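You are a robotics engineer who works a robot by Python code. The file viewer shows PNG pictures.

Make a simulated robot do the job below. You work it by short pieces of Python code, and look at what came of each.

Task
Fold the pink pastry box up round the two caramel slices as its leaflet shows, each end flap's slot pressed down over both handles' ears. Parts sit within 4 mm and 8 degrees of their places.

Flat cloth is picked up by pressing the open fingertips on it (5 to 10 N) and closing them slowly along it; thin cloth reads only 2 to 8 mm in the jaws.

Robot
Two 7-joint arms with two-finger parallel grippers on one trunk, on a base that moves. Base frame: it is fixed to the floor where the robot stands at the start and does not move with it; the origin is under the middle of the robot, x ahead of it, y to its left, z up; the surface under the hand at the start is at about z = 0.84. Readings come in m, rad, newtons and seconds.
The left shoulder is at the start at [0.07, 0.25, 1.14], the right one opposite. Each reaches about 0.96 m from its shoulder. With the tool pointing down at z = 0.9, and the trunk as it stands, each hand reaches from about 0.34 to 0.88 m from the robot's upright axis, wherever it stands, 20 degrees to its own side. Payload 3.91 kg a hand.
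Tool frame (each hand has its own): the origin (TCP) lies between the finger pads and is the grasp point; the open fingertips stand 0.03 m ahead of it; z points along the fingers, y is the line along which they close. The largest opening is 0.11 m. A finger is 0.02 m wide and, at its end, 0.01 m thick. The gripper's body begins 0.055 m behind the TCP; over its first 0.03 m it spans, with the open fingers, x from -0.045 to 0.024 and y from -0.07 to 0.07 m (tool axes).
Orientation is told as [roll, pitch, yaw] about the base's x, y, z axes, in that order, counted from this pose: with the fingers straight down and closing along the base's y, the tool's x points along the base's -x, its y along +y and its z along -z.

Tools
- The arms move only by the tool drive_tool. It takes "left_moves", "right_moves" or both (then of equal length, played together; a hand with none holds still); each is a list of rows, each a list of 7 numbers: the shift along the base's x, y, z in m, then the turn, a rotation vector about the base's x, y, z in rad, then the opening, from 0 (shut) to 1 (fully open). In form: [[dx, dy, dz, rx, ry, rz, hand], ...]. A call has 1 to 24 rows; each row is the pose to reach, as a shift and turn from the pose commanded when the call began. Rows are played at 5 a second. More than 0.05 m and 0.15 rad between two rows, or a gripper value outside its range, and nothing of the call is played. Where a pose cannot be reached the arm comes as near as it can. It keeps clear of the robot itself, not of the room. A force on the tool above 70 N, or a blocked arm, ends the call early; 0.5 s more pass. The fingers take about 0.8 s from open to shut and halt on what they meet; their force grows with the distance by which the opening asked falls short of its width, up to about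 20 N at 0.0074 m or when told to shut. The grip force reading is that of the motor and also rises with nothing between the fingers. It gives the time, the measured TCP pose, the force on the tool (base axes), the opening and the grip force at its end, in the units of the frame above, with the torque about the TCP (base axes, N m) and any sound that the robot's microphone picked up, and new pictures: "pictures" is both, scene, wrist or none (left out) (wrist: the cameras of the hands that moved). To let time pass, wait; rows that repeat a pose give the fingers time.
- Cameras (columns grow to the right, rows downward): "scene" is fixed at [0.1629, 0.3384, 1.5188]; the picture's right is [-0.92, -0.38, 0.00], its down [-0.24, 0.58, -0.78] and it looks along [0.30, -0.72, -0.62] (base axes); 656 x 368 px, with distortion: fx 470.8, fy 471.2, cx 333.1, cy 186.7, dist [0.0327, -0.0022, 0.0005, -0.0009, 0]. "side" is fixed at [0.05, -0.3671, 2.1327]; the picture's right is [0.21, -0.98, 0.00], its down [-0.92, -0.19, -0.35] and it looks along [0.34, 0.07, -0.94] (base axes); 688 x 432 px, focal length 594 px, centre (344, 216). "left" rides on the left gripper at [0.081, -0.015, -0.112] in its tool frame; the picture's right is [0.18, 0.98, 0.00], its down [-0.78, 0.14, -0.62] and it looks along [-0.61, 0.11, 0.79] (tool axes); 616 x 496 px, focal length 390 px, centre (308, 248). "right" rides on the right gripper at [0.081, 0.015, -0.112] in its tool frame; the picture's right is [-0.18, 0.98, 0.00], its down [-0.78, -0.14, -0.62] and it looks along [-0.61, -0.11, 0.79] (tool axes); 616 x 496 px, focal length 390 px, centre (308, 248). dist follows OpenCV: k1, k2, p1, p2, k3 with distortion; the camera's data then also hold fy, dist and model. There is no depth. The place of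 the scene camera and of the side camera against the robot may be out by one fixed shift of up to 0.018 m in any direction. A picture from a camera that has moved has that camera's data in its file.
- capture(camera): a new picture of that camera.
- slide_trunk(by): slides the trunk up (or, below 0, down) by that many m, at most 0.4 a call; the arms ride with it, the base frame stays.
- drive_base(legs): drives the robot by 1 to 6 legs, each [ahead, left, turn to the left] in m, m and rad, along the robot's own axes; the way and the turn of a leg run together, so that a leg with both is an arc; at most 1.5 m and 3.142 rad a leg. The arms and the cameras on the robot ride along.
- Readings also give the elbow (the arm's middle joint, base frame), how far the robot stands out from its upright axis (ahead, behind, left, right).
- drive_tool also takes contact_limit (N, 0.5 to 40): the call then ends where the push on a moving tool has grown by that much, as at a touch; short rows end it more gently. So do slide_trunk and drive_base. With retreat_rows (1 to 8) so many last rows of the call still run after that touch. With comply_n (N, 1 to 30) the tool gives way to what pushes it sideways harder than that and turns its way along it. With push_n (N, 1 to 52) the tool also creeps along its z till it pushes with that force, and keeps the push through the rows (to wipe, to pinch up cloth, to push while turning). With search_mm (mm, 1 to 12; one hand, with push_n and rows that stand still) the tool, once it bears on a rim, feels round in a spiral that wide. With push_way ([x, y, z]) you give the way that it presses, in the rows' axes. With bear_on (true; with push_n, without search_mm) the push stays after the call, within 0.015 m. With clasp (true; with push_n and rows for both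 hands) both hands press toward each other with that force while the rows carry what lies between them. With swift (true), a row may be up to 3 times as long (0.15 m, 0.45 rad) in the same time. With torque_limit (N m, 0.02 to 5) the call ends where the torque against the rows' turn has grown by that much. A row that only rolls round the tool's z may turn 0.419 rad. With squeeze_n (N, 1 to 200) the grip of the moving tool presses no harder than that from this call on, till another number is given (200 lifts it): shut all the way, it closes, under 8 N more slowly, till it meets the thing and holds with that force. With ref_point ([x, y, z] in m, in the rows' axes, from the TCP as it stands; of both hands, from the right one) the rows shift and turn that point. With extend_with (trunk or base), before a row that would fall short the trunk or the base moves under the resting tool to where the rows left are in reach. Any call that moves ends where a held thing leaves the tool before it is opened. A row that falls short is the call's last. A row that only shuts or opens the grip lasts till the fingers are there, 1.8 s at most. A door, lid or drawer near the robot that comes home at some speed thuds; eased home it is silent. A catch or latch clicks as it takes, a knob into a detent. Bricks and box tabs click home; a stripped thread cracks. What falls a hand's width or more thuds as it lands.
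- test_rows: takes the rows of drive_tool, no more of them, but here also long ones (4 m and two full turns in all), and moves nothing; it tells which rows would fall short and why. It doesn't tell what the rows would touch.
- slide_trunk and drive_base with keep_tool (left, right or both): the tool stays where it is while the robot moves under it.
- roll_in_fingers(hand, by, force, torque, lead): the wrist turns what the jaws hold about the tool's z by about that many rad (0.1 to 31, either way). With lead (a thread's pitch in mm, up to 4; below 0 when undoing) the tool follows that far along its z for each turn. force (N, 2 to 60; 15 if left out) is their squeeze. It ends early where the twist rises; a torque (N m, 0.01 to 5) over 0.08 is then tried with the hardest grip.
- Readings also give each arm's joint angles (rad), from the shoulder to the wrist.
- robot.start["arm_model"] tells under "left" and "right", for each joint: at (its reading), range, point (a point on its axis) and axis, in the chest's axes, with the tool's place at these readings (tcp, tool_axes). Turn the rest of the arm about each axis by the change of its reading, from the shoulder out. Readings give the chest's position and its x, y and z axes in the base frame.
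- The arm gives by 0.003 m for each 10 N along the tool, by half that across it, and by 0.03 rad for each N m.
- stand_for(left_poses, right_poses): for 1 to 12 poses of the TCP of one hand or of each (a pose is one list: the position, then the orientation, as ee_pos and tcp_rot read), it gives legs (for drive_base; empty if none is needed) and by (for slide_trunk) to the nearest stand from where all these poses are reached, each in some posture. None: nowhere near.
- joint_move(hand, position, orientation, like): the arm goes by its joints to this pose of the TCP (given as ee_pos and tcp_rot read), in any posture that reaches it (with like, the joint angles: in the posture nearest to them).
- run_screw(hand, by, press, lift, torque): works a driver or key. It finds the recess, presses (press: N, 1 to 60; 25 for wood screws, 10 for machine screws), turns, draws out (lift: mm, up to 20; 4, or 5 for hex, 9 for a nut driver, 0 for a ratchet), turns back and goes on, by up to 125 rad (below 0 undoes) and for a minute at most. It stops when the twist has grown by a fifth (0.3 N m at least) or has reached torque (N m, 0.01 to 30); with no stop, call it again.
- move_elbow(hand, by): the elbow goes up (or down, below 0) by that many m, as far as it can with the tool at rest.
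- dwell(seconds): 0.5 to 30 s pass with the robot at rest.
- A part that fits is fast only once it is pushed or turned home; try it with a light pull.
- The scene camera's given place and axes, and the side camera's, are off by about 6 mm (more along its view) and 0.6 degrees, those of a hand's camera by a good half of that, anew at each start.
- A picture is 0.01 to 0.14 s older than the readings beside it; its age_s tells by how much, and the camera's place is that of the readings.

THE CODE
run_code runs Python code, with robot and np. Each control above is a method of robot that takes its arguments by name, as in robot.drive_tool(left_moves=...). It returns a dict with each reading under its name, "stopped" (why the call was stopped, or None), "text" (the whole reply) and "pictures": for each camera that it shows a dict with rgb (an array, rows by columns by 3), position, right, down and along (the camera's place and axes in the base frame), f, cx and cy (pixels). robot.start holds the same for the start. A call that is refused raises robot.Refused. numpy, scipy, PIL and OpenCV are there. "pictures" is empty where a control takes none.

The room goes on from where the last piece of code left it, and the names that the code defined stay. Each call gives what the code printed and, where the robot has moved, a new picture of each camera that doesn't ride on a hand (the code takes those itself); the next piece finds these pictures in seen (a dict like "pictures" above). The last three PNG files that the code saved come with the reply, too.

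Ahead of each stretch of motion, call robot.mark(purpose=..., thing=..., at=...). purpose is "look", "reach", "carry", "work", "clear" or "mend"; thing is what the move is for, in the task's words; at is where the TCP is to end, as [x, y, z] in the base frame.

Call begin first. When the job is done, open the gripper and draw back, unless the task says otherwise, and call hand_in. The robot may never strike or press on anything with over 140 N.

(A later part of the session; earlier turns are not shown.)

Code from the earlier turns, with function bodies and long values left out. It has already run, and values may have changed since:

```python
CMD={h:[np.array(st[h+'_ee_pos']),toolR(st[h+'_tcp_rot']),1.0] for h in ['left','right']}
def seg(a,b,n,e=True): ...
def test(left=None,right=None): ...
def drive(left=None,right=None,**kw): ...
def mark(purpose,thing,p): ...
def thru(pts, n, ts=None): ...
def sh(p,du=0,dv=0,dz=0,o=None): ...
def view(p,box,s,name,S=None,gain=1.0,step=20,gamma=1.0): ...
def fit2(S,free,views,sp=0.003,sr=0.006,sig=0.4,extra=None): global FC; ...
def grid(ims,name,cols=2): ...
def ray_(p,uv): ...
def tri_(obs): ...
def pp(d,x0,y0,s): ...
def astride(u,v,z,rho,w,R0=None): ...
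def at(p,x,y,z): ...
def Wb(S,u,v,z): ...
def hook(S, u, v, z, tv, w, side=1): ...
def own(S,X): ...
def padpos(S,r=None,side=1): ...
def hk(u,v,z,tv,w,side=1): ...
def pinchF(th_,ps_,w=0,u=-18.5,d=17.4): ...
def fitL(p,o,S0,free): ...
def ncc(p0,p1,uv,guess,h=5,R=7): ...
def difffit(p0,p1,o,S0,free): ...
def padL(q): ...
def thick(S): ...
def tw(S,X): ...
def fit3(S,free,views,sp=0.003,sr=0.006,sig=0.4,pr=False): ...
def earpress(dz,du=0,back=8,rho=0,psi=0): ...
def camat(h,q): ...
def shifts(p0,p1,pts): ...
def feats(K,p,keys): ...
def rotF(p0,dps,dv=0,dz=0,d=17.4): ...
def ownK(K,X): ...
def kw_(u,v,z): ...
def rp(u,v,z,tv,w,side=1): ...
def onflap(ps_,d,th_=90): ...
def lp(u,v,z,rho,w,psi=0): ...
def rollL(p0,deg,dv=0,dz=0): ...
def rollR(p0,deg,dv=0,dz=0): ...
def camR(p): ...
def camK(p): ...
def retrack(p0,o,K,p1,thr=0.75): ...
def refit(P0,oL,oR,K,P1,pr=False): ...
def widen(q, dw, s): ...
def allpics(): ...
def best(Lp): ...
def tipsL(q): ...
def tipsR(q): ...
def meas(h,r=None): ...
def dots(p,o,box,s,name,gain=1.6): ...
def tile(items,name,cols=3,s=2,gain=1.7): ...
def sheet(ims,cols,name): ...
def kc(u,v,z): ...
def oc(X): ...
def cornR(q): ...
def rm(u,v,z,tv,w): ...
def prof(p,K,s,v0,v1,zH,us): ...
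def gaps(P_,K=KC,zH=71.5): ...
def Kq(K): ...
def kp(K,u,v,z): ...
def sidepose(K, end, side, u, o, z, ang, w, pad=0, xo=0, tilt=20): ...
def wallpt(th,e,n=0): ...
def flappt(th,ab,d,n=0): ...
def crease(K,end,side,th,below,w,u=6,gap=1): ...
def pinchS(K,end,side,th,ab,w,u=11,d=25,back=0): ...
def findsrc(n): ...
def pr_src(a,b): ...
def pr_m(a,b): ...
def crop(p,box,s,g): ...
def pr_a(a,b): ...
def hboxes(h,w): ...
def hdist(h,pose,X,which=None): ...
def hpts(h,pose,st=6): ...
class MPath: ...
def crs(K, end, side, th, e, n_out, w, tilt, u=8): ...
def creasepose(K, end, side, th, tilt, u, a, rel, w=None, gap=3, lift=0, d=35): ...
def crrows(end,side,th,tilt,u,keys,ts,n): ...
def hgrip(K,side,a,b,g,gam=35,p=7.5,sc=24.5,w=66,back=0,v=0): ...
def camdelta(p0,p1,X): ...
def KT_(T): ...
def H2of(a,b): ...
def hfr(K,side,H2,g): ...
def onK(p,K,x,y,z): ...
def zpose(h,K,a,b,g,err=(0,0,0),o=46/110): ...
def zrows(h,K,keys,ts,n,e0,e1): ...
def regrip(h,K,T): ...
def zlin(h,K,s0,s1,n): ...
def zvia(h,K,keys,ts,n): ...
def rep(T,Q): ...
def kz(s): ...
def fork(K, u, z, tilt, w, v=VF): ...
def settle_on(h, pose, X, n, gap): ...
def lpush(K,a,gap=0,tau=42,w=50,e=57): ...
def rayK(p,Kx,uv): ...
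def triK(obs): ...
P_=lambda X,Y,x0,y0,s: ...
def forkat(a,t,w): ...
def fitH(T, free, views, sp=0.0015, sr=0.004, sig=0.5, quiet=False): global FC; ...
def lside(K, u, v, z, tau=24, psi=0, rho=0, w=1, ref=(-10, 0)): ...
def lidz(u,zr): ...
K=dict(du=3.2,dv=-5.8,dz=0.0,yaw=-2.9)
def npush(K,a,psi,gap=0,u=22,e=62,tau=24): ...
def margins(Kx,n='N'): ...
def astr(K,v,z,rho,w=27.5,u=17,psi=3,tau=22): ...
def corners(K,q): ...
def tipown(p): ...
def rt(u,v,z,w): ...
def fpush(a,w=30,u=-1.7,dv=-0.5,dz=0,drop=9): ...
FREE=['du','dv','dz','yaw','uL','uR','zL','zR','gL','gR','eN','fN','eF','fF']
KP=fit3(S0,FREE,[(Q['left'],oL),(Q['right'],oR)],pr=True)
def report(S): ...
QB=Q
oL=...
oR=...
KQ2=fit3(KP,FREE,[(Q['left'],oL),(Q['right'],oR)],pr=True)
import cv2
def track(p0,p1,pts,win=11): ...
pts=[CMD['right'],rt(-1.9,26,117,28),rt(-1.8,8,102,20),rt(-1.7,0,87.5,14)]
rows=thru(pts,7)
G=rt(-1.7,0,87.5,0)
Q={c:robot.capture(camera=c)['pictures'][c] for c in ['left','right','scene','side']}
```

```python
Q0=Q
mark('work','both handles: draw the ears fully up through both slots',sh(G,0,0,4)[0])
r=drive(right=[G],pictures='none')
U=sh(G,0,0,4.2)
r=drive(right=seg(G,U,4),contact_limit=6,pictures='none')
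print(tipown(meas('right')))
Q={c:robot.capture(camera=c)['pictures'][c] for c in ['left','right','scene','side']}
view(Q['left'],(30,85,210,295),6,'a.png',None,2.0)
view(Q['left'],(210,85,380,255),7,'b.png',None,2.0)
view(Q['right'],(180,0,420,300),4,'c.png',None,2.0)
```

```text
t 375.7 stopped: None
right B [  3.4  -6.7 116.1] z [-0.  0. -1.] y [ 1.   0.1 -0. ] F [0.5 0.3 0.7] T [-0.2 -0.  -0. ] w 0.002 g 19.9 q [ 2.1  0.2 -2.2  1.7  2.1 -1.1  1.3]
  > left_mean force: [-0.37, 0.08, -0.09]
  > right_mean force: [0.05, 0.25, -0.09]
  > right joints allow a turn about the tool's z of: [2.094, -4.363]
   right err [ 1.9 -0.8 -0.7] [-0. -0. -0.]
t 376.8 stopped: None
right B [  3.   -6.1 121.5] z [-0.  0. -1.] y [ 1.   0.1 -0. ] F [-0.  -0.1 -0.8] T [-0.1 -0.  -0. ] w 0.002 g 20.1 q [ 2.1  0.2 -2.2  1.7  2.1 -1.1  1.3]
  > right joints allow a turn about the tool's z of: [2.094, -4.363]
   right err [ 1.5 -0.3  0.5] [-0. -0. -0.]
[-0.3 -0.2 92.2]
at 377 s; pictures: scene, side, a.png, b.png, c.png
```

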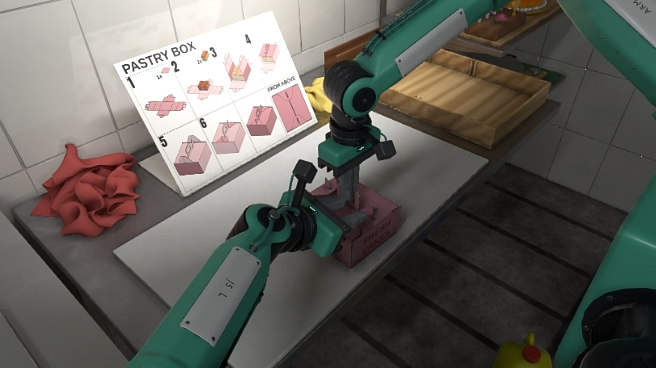

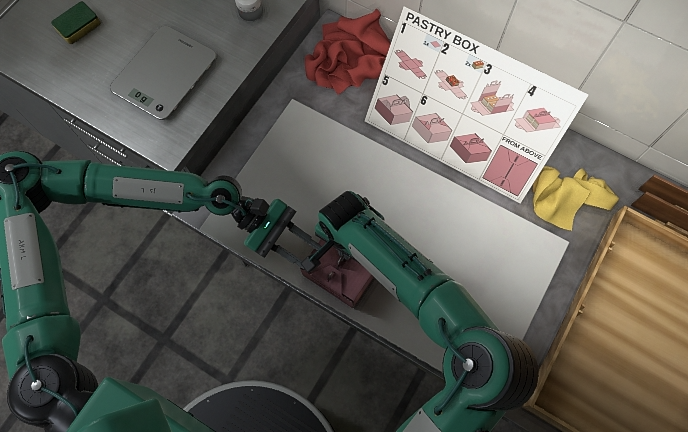

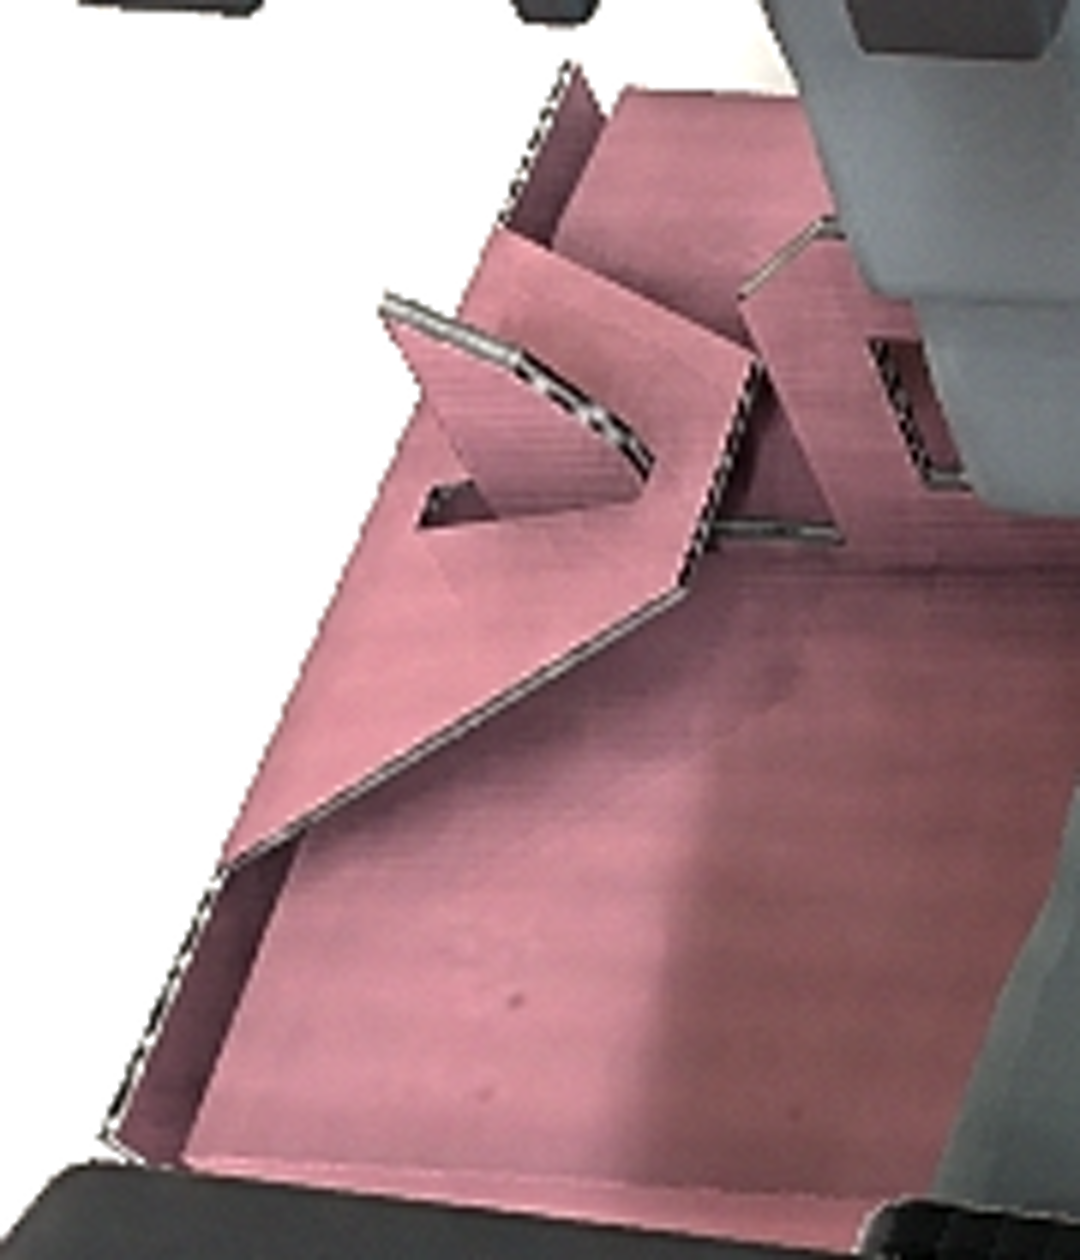

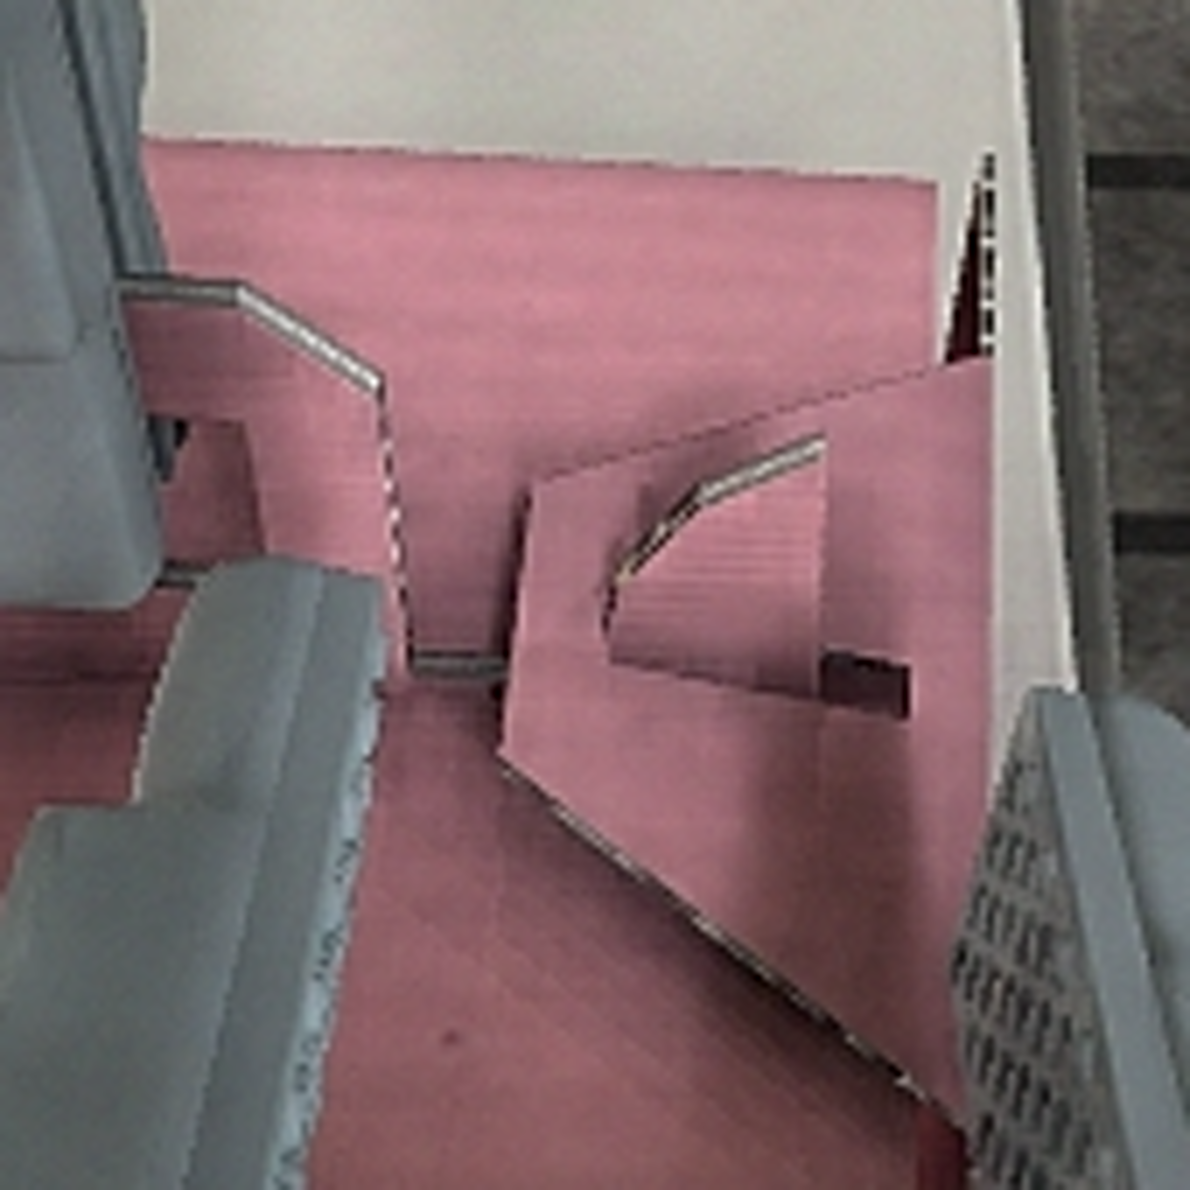

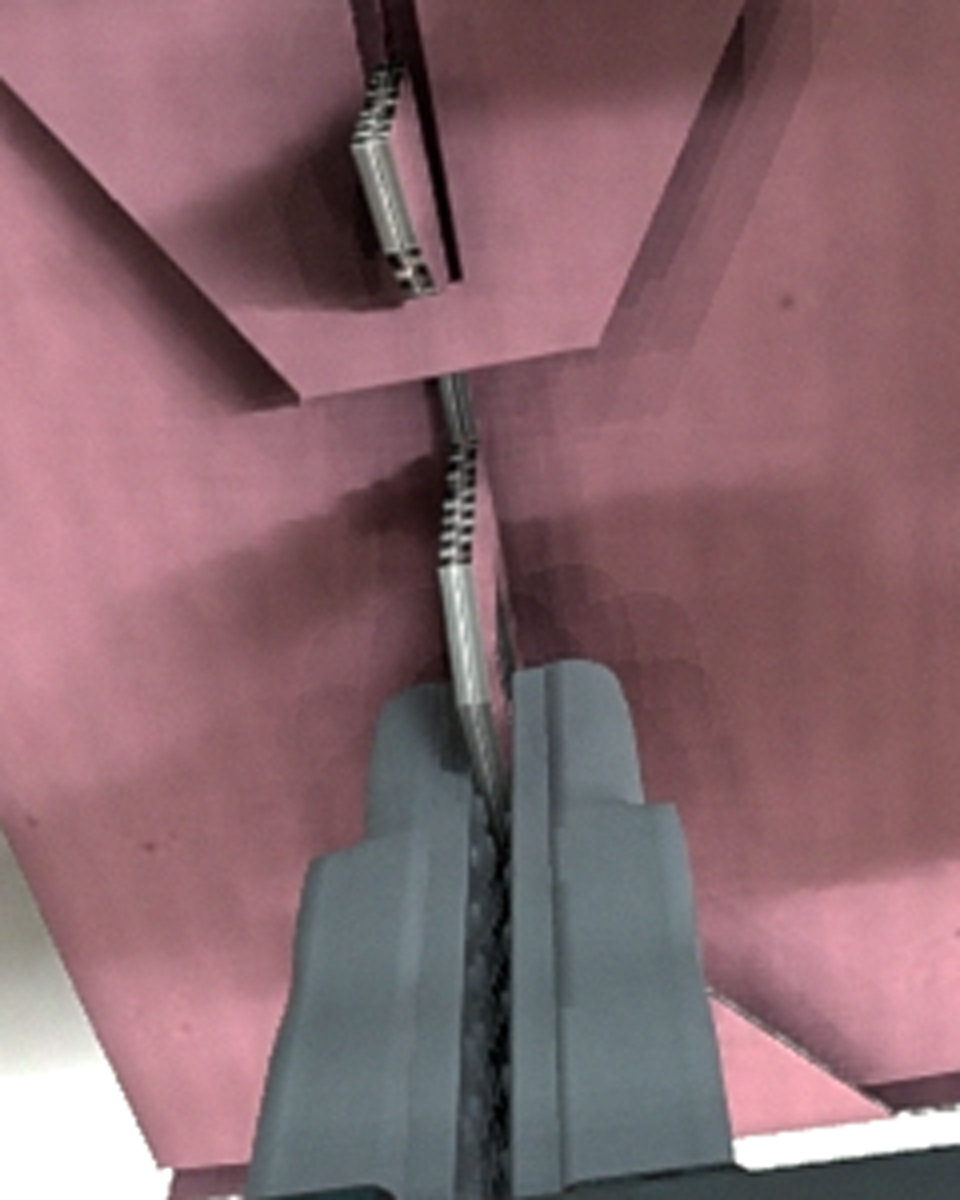

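```python
oL=pp({('w',-1,1,1):(625,88),('ew',-1,1,0):(569,61),('fb',-1,1,1):(499,226),('fb',1,1,1):(222,868),('ew',1,1,0):(104,1137),('ft',1,1,1):(678,583),('ft',-1,1,1):(750,357),
('s0',1,1,1):(415,527),('s0',-1,1,1):(431,486),('top',1,1,1):(820,238),('hole1',1,1,1):(866,338),('hole0',1,1,1):(922,492),('w',1,1,1):(184,1154),('ear',-1,1,1):(387,291),('ear',1,1,1):(377,315)},30,85,6)
oL.update(pp({('w',-1,-1,1):(938,183),('ew',-1,-1,0):(990,152),('fb',-1,-1,1):(991,356),('ft',-1,-1,1):(533,483),('ft',1,-1,1):(500,752),('ear',1,-1,1):(825,458),('ear',-1,-1,1):(825,433),
('top',1,-1,1):(238,309),('hole1',1,-1,1):(245,421),('s1',1,-1,1):(606,658),('s0',-1,-1,1):(910,665),('s0',1,-1,1):(909,720)},210,85,7))
oR=pp({('ft',-1,-1,1):(299,401),('ft',1,-1,1):(597,346),('s1',1,-1,1):(464,279),('ear',-1,-1,1):(351,147),('ear',1,-1,1):(384,141),('ch',-1,-1,1):(440,571),('ch',1,-1,1):(471,565),('w',-1,1,1):(158,1168),('fb',1,1,1):(893,1115)},180,0,4)
S0=dict(KQ2); S0.update(zL=70,zR=70,uL=.6,uR=.6,gL=90,gR=90,fN=174,fF=168)
KR=fit3(S0,FREE,[(Q['left'],oL),(Q['right'],oR)],pr=True)
report(KR)
```

```text
rms 0.58 {'du': '5.1+-2.2', 'dv': '-5.6+-2.2', 'dz': '2.3+-2.2', 'yaw': '-3.0+-0.3', 'uL': '-0.3+-0.3', 'uR': '1.5+-0.3', 'zL': '70.9+-0.2', 'zR': '71.2+-0.2', 'gL': '89.6+-0.5', 'gR': '90.7+-0.7', 'eN': '87.2+-0.1', 'fN': '167.7+-0.4', 'eF': '87.9+-0.1', 'fF': '164.4+-0.4'} [-0.2  0.2  0.3  0.   0.7  0.   0.2 -0.2 -0.3  0.1 -2.9 -0.1]
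[(('fb', -1, 1, 1), [-1.0, -0.6]), (('fb', 1, 1, 1), [-1.4, -0.3]), (('ft', -1, 1, 1), [1.1, -1.0]), (('top', 1, 1, 1), [-1.3, 0.3]), (('s1', 1, -1, 1), [-1.0, -0.2]), (('s1', 1, -1, 1), [-0.4, 2.3]), (('fb', 1, 1, 1), [1.0, 0.3])]
wall -1 centre [ 0.  -1.8 -0. ] max 3.5
wall 1 centre [ 0.   1.3 -0. ] max 2.6
flap -1 centre [ 0.  -4.   4.1] max 9.3
flap 1 centre [0.  3.3 5.2] max 11.3
side 1 centre [-0.7  0.  -0. ] max 1.3
lid 1 centre [-1.3  0.   1.8] max 3.8
handle 1 centre [-1.1  0.   3.6] max 3.8
side -1 centre [-0.2  0.  -0. ] max 0.5
lid -1 centre [-0.5  0.   1.9] max 3.9
handle -1 centre [-0.4  0.   3.9] max 3.9
at 377 s; pictures: none, as the robot has not moved
```

```python
PN=astr(K,-48,72.6,10,w=36,u=13.5)
pts=[CMD['left'],astr(K,-41,99,10,w=36,u=30),astr(K,-46.5,90,10,w=36,u=19),astr(K,-48,84,10,w=36,u=14)]
rows=thru(pts,6)
rows2=seg(rows[-1],PN,6)
D=sh(CMD['right'],0.3,0,-1.8)
print(test(left=rows+rows2))
for q in rows+rows2: print(corners(K,q),hh(q,D))
mark('work','near end flap: press its slot home over the ears',PN[0])
r=drive(left=rows,right=seg(CMD['right'],D,4)+[D,D],pictures='none')
print(corners(K,meas('left')),tipown(meas('right')))
if not r['stopped']:
    r=drive(left=rows2,contact_limit=4.5,pictures='none')
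print(corners(K,meas('left')),tipown(meas('right')))
print([l for l in r['text'].split('\n') if 'force' in l or 'sound' in l or 'click' in l])
Q={c:robot.capture(camera=c)['pictures'][c] for c in ['left','right','scene','side']}
view(Q['left'],(0,0,440,330),3,'a.png',None,1.9)
view(Q['right'],(180,0,420,300),4,'c.png',None,2.0)
```

```text
every row is in reach
[array([ 38.2, -36.9, 105.4]), array([ 38.6, -72.4,  99.6])] 25.0
[array([ 30., -41.,  99.]), array([ 30.5, -76.5,  93.2])] 24.7
[array([ 23.6, -44.3,  94. ]), array([ 24.1, -79.8,  88.2])] 22.5
[array([ 19. , -46.5,  90. ]), array([ 19.5, -82. ,  84.2])] 20.7
[array([ 15.9, -47.6,  86.7]), array([ 16.4, -83.1,  80.9])] 21.1
[array([ 14., -48.,  84.]), array([ 14.5, -83.5,  78.2])] 22.3
[array([ 13.9, -48. ,  82.6]), array([ 14.4, -83.5,  76.8])] 23.0
[array([ 13.9, -48. ,  80.6]), array([ 14.3, -83.5,  74.8])] 23.0
[array([ 13.8, -48. ,  78.3]), array([ 14.2, -83.5,  72.5])] 22.9
[array([ 13.6, -48. ,  76. ]), array([ 14.1, -83.5,  70.2])] 22.7
[array([ 13.6, -48. ,  74. ]), array([ 14. , -83.5,  68.2])] 22.8
[array([ 13.5, -48. ,  72.6]), array([ 14. , -83.5,  66.8])] 22.7
t 378.3 stopped: None
left B [ 47.  -73.6 101.3] z [-0.9  0.  -0.4] y [ 0.1 -1.  -0.1] F [ 0.8 -0.9  0. ] T [-0.  0.  0.] w 0.0355 g 0.0 q [ 1.4  0.9 -1.7  2.  -0.7  0.4 -1.3]
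right B [  3.5  -5.  118.5] z [-0.  0. -1.] y [ 1.   0.1 -0. ] F [ 0.  -0.5  0. ] T [-0.1 -0.  -0. ] w 0.002 g 19.9 q [ 2.1  0.2 -2.2  1.7  2.1 -1.1  1.2]
  > left joints allow a turn about the tool's z of: [2.094, -5.76]
  > right joints allow a turn about the tool's z of: [2.094, -4.363]
   left err [ 2.1 -1.1  0.6] [0. 0. 0.]
   right err [ 1.7  0.8 -0.7] [-0. -0. -0.]
[array([ 16.3, -49.5,  84.1]), array([ 16.6, -84.6,  78.8])] [ 0.2  1.  89.2]
t 379.8 stopped: None
left B [ 43.5 -73.8  90.1] z [-0.9  0.  -0.4] y [ 0.1 -1.  -0.2] F [0.3 0.4 1.1] T [-0. -0.  0.] w 0.0357 g 0.2 q [ 1.4  0.9 -1.8  2.  -0.7  0.4 -1.4]
  > left joints allow a turn about the tool's z of: [1.92, -5.76]
   left err [-0.8 -1.3  0.8] [0. 0. 0.]
[array([ 12.8, -49.5,  72.9]), array([ 13.2, -84.7,  67.5])] [ 0.3  1.  89. ]
['left_contact_force: [0.5, 0.1, 1.1]', 'left_finger_force: 0.2', 'right_contact_force: [-0.3, -0.4, -1.2]', 'right_finger_force: 20.1']
at 380 s; pictures: scene, side, a.png, c.png
```

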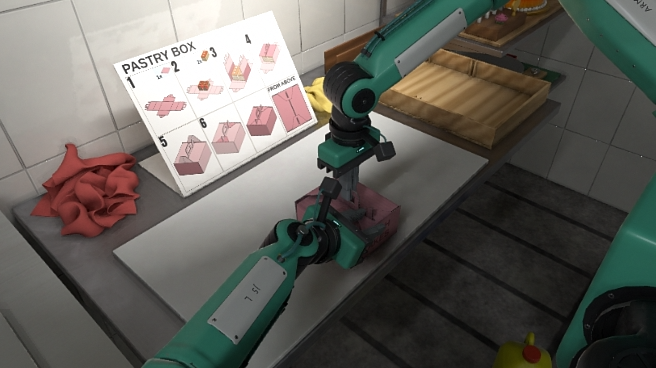

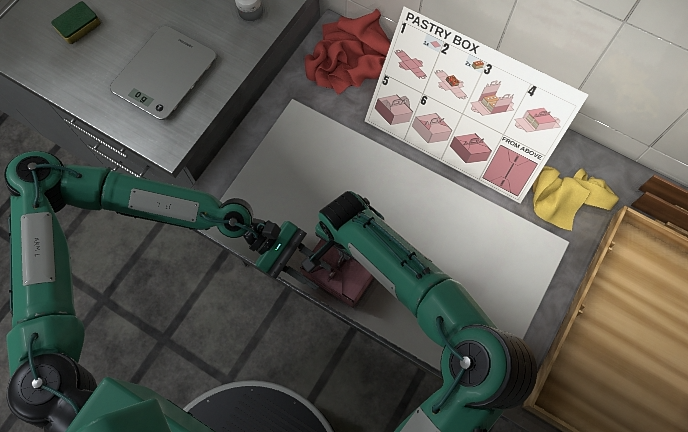

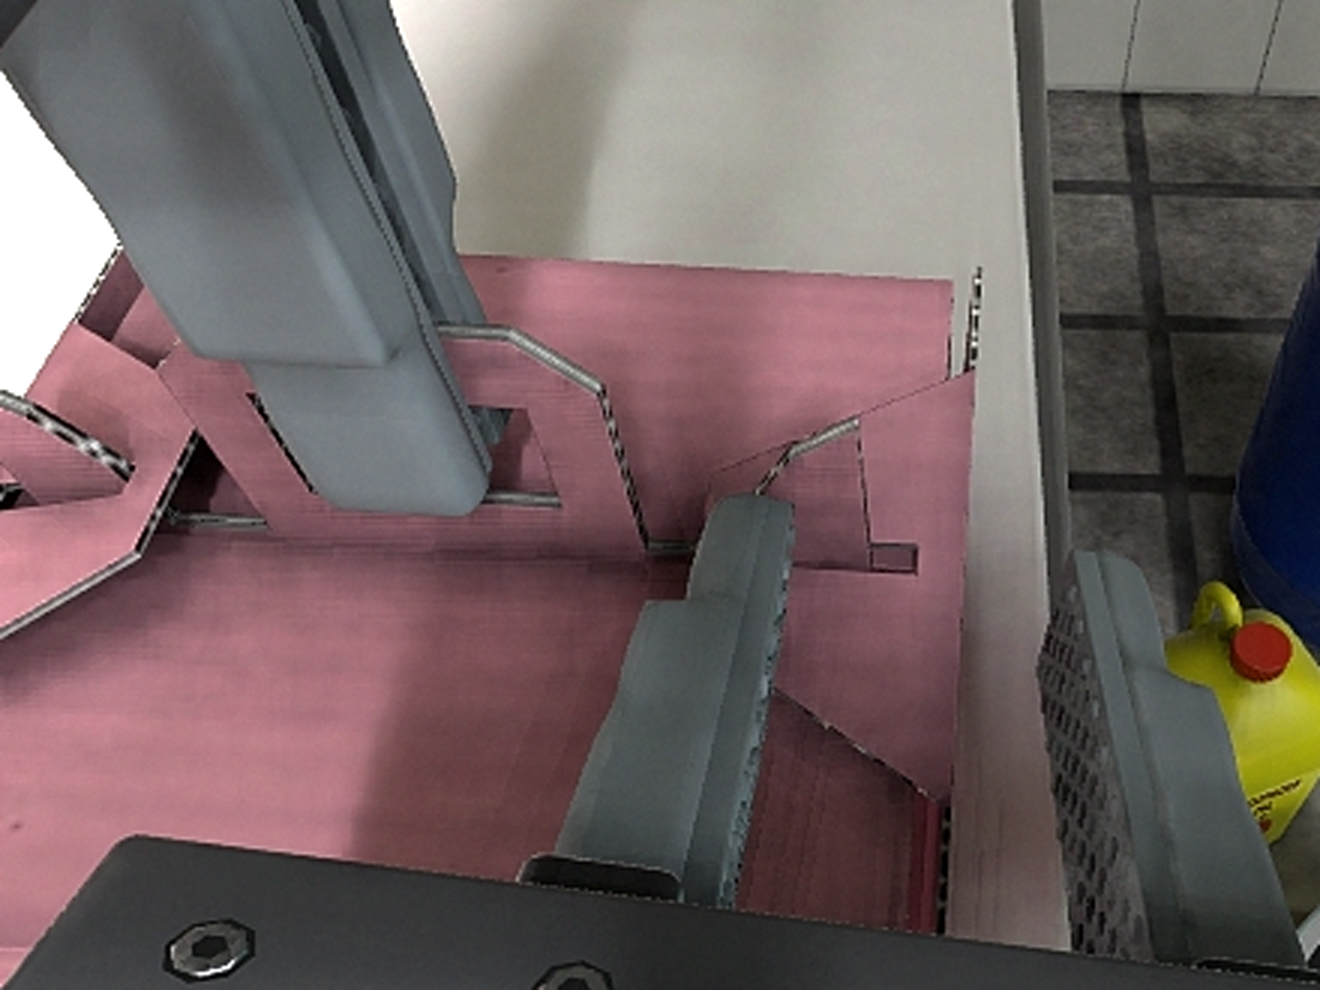

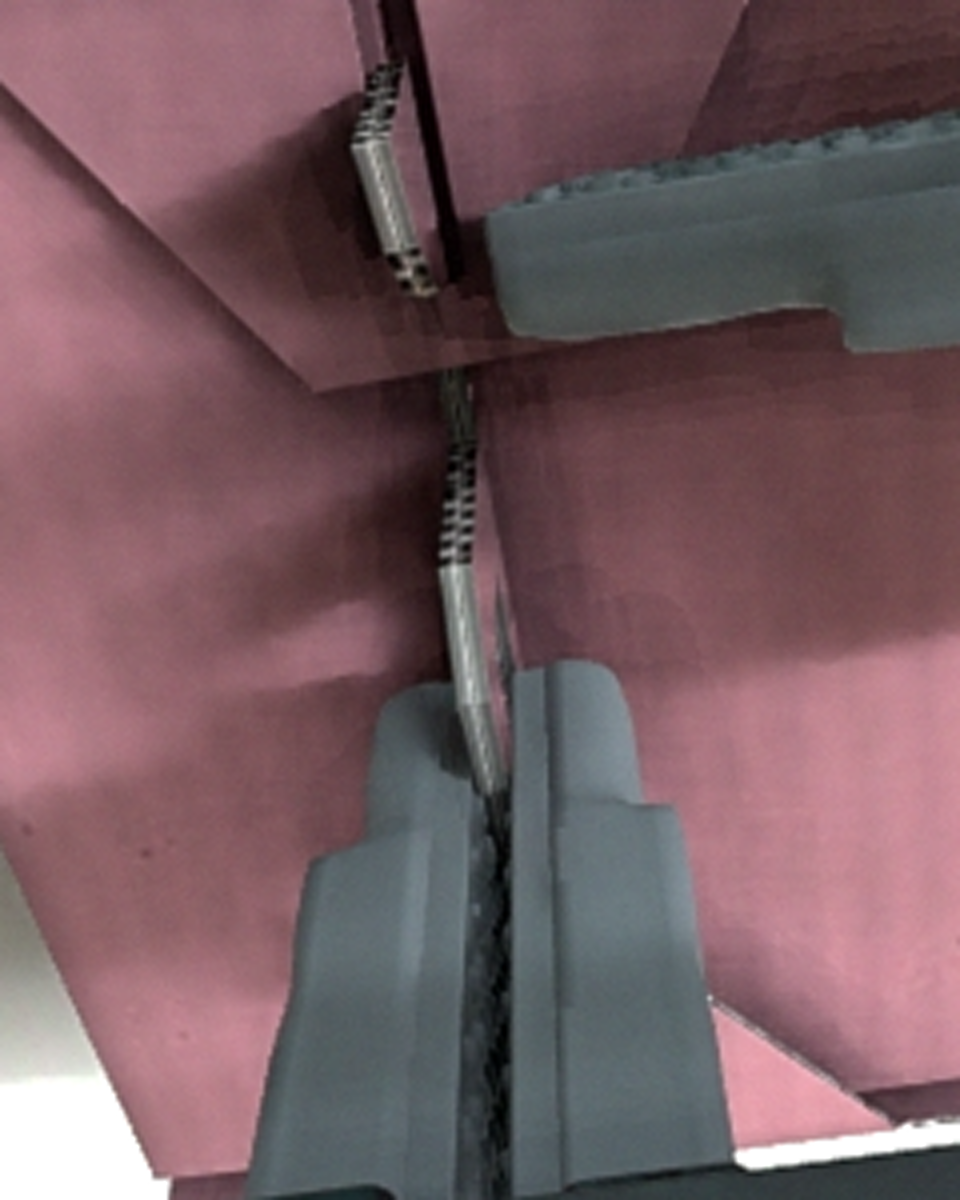

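```python
oL=pp({('w',-1,-1,1):(952,281),('ew',-1,-1,0):(979,267),('fb',-1,-1,1):(974,370),('fb',1,-1,1):(950,807),('ft',-1,-1,1):(711,479),('ear',1,-1,1):(860,427),('ear',-1,-1,1):(858,417),
('top',1,-1,1):(507,339),('hole1',1,-1,1):(528,408),('hole0',1,-1,1):(562,508),('hole1',1,1,1):(245,392),('s0',1,-1,1):(917,574),('s0',-1,-1,1):(918,544),('fb',-1,1,1):(77,321),('ft',1,1,1):(133,552)},0,0,3)
oR=pp({('ft',-1,-1,1):(313,391),('s1',1,-1,1):(461,279),('ear',-1,-1,1):(351,147),('ear',1,-1,1):(384,141),('ch',-1,-1,1):(440,570),('ch',1,-1,1):(471,564),('w',-1,1,1):(153,1179),('fb',1,1,1):(897,1127)},180,0,4)
S0=dict(KR); S0.update(zL=69,zR=69,fN=180,fF=168)
KS=fit3(S0,FREE,[(Q['left'],oL),(Q['right'],oR)],pr=True)
report(KS)
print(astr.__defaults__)
# mirrored press pose for the far flap
def astrF(v,z,rho=-10,w=36,u=13.5,psi=-3):
    p=lside(K,u,v,z,22,psi,rho,w,(-10,-w/2)); c=corners(K,p)
    j=int(np.argmin([cc[1] for cc in c])); d=np.array([u,v,z])-c[j]
    Y=kp(K,*d)-kp(K,0,0,0)
    return [p[0]+Y,p[1],p[2]]
for rho in (-10,-5,0):
    q=astrF(47,72.6,rho,psi=0); print(rho,corners(K,q),hh(q,CMD['right']),test(left=[q]))
```

```text
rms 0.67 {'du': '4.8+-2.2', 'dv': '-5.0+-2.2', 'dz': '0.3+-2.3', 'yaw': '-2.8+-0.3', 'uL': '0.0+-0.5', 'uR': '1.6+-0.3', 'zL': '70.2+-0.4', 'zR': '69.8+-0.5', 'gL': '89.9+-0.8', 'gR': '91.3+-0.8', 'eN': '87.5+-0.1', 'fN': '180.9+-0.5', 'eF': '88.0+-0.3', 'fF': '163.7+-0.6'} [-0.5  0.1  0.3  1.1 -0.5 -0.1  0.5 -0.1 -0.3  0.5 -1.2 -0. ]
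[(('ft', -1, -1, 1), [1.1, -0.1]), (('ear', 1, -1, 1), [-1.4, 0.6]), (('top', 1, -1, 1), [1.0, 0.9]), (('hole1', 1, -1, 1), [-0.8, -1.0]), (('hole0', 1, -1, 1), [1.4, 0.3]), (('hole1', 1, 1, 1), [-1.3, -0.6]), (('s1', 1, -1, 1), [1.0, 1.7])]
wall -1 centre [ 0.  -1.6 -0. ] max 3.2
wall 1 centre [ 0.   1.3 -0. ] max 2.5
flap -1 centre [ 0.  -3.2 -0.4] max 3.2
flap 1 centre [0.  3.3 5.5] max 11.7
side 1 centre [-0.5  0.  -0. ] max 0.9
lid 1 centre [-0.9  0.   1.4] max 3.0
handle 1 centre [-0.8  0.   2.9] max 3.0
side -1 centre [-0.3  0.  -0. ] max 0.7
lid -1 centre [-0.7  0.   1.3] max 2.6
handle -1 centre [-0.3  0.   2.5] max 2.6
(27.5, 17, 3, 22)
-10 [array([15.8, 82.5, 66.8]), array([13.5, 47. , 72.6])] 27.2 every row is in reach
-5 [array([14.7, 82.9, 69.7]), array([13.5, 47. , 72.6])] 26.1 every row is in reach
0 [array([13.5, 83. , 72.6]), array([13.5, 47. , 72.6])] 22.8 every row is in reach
at 380 s; pictures: scene, side
```

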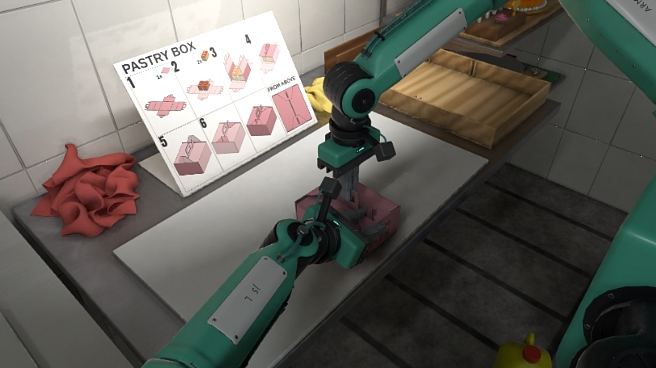

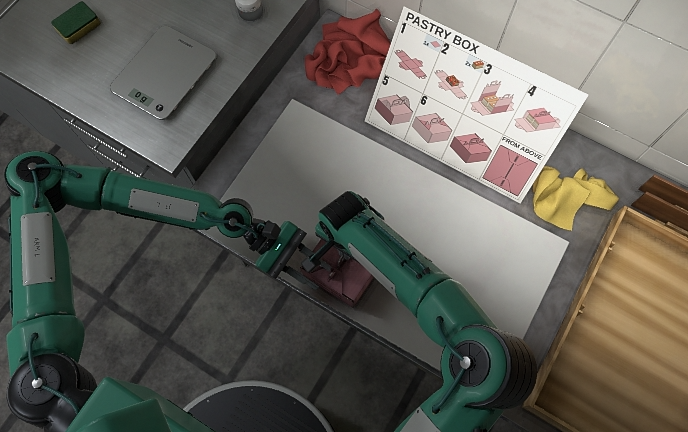

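```python
def astrM(u,v,z,rho,psi,w=36):
    p=lside(K,u,v,z,22,psi,rho,w,(-10,0)); c=np.mean(corners(K,p),0)
    return [p[0]+kp(K,*(np.array([u,v,z])-c))-kp(K,0,0,0),p[1],p[2]]
l0=CMD['left']
PF=astrF(47.5,72.4,-8,psi=0,u=13.5); PF0=sh(PF,0.5,0,15.5)
cm=np.mean(corners(K,PF0),0); print(cm)
pts=[sh(l0,0.3,0,3.5),astrM(22,-63,83,9.5,3),astrM(39,-42,93,7,2.5),astrM(43,0,96,1,1.5),astrM(39,42,94,-5,0.5),astrM(23,62,90,-7.5,0),PF0]
rows=[sh(l0,0,0,1.2),sh(l0,0.3,0,3.5)]+thru(pts,12)
rows2=seg(rows[-1],PF,7)
print(test(left=rows+rows2))
for q in rows+rows2: print(corners(K,q),hh(q,CMD['right']))
```

```text
[14.9 65.2 85.6]
every row is in reach
[array([ 13.5, -48. ,  73.8]), array([ 14. , -83.5,  68. ])] 22.8
[array([ 13.8, -48. ,  76.1]), array([ 14.3, -83.5,  70.3])] 22.9
[array([ 17.2, -47.6,  80.9]), array([ 17.6, -83.2,  75.2])] 25.4
[array([ 21.8, -45.2,  85.8]), array([ 22.2, -80.8,  80.2])] 26.1
[array([ 30.1, -37.7,  91. ]), array([ 30.4, -73.4,  86.3])] 21.1
[array([ 39. , -24.1,  95. ]), array([ 39. , -59.9,  91. ])] 17.4
[array([42.6, -4.7, 96.2]), array([ 42.2, -40.6,  93.9])] 20.0
[array([43.4, 18. , 96.3]), array([ 42.6, -18. ,  95.7])] 21.7
[array([43.2, 41.1, 94.7]), array([42.1,  5.1, 95.9])] 19.3
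[array([39.7, 59.9, 92.5]), array([38.3, 24.1, 95.5])] 16.3
[array([31.7, 72.6, 90.4]), array([30.1, 36.8, 94. ])] 20.0
[array([23.9, 79.8, 87.8]), array([22.1, 44.2, 92.2])] 21.9
[array([18.7, 82. , 85.6]), array([16.8, 46.3, 90.1])] 19.3
[array([15.9, 83.1, 83.3]), array([14. , 47.4, 87.9])] 19.4
[array([15.8, 83.1, 81.8]), array([14. , 47.4, 86.4])] 20.7
[array([15.8, 83.1, 79.5]), array([13.9, 47.4, 84.2])] 22.7
[array([15.7, 83.1, 76.9]), array([13.8, 47.4, 81.6])] 25.1
[array([15.6, 83.1, 74.2]), array([13.7, 47.4, 78.8])] 25.7
[array([15.5, 83.1, 71.6]), array([13.6, 47.4, 76.2])] 26.1
[array([15.4, 83.1, 69.3]), array([13.6, 47.4, 74. ])] 26.7
[array([15.4, 83.1, 67.8]), array([13.5, 47.5, 72.4])] 27.2
at 380 s; pictures: scene, side
```

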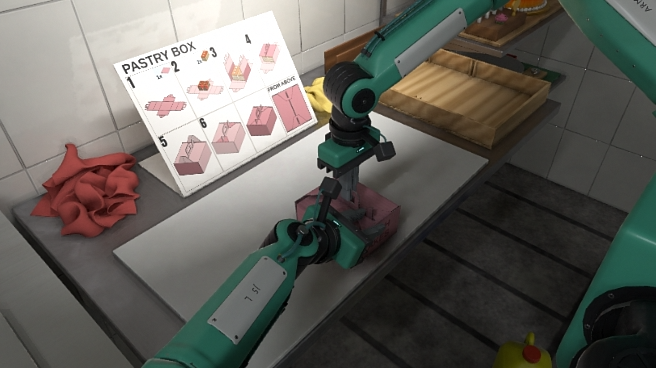

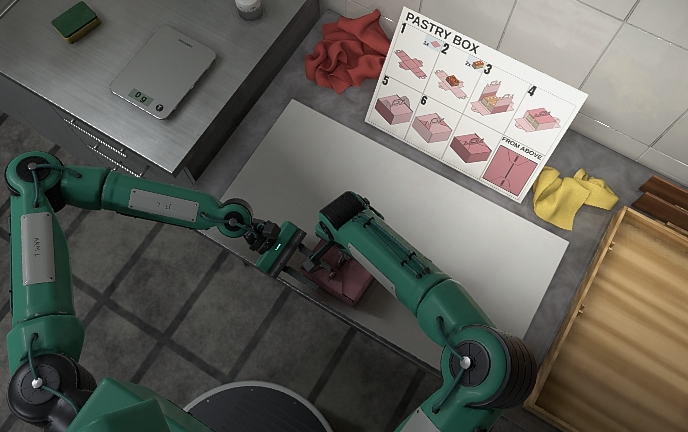

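```python
rows=rows[:-3]+[sh(q,1,0.7,0) for q in rows[-3:]]
rows2=[sh(q,1,0.7,0) for q in rows2]
mark('work','far end flap: press its slot home over the ears',rows2[-1][0])
r=drive(left=rows,pictures='none')
print(corners(K,meas('left')))
Q={c:robot.capture(camera=c)['pictures'][c] for c in ['left','right']}
view(Q['left'],(170,0,616,330),3,'b.png',None,1.9)
c=corners(K,meas('left'))
if not r['stopped'] and abs(c[1][0]-15)<3.5 and abs(c[1][1]-48)<3.5:
    r=drive(left=rows2,contact_limit=4.5,pictures='none')
print(corners(K,meas('left')),tipown(meas('right')))
print([l for l in r['text'].split('\n') if 'force' in l or 'sound' in l or 'click' in l])
Q={c:robot.capture(camera=c)['pictures'][c] for c in ['left','right','scene','side']}
view(Q['left'],(170,0,616,330),3,'a.png',None,1.9)
view(Q['right'],(180,0,420,300),4,'c.png',None,2.0)
```

```text
t 382.8 stopped: None
left B [ 39.6  63.3 104.9] z [-0.9 -0.  -0.4] y [-0.  -1.   0.1] F [ 0.5 -0.7  0.2] T [ 0. -0.  0.] w 0.0356 g 0.0 q [ 1.4  0.7 -1.7  1.6 -0.5  0.7 -1.2]
  > left joints allow a turn about the tool's z of: [2.094, -5.061]
   left err [-0.3 -0.2 -0.4] [0. 0. 0.]
[array([16.8, 83.3, 82.7]), array([14.9, 48. , 87.5])]
t 384.7 stopped: None
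left B [41.2 64.  89.7] z [-0.9 -0.1 -0.4] y [-0.  -1.   0.1] F [ 0.1 -0.1  2.7] T [ 0.1 -0.1  0. ] w 0.0357 g 0.1 q [ 1.4  0.7 -1.6  1.5 -0.5  0.7 -1.3]
  > left joints allow a turn about the tool's z of: [2.094, -5.061]
   left err [ 1.9  0.5 -0.1] [ 0.  0. -0.]
[array([18.4, 83.9, 67.5]), array([16.5, 48.6, 72.3])] [ 0.1  0.7 88.8]
['left_contact_force: [-0.1, 0.1, 2.7]', 'left_finger_force: 0.1', 'right_contact_force: [0.8, 0.7, -1.9]', 'right_finger_force: 19.9']
at 385 s; pictures: scene, side, b.png, a.png, c.png
```

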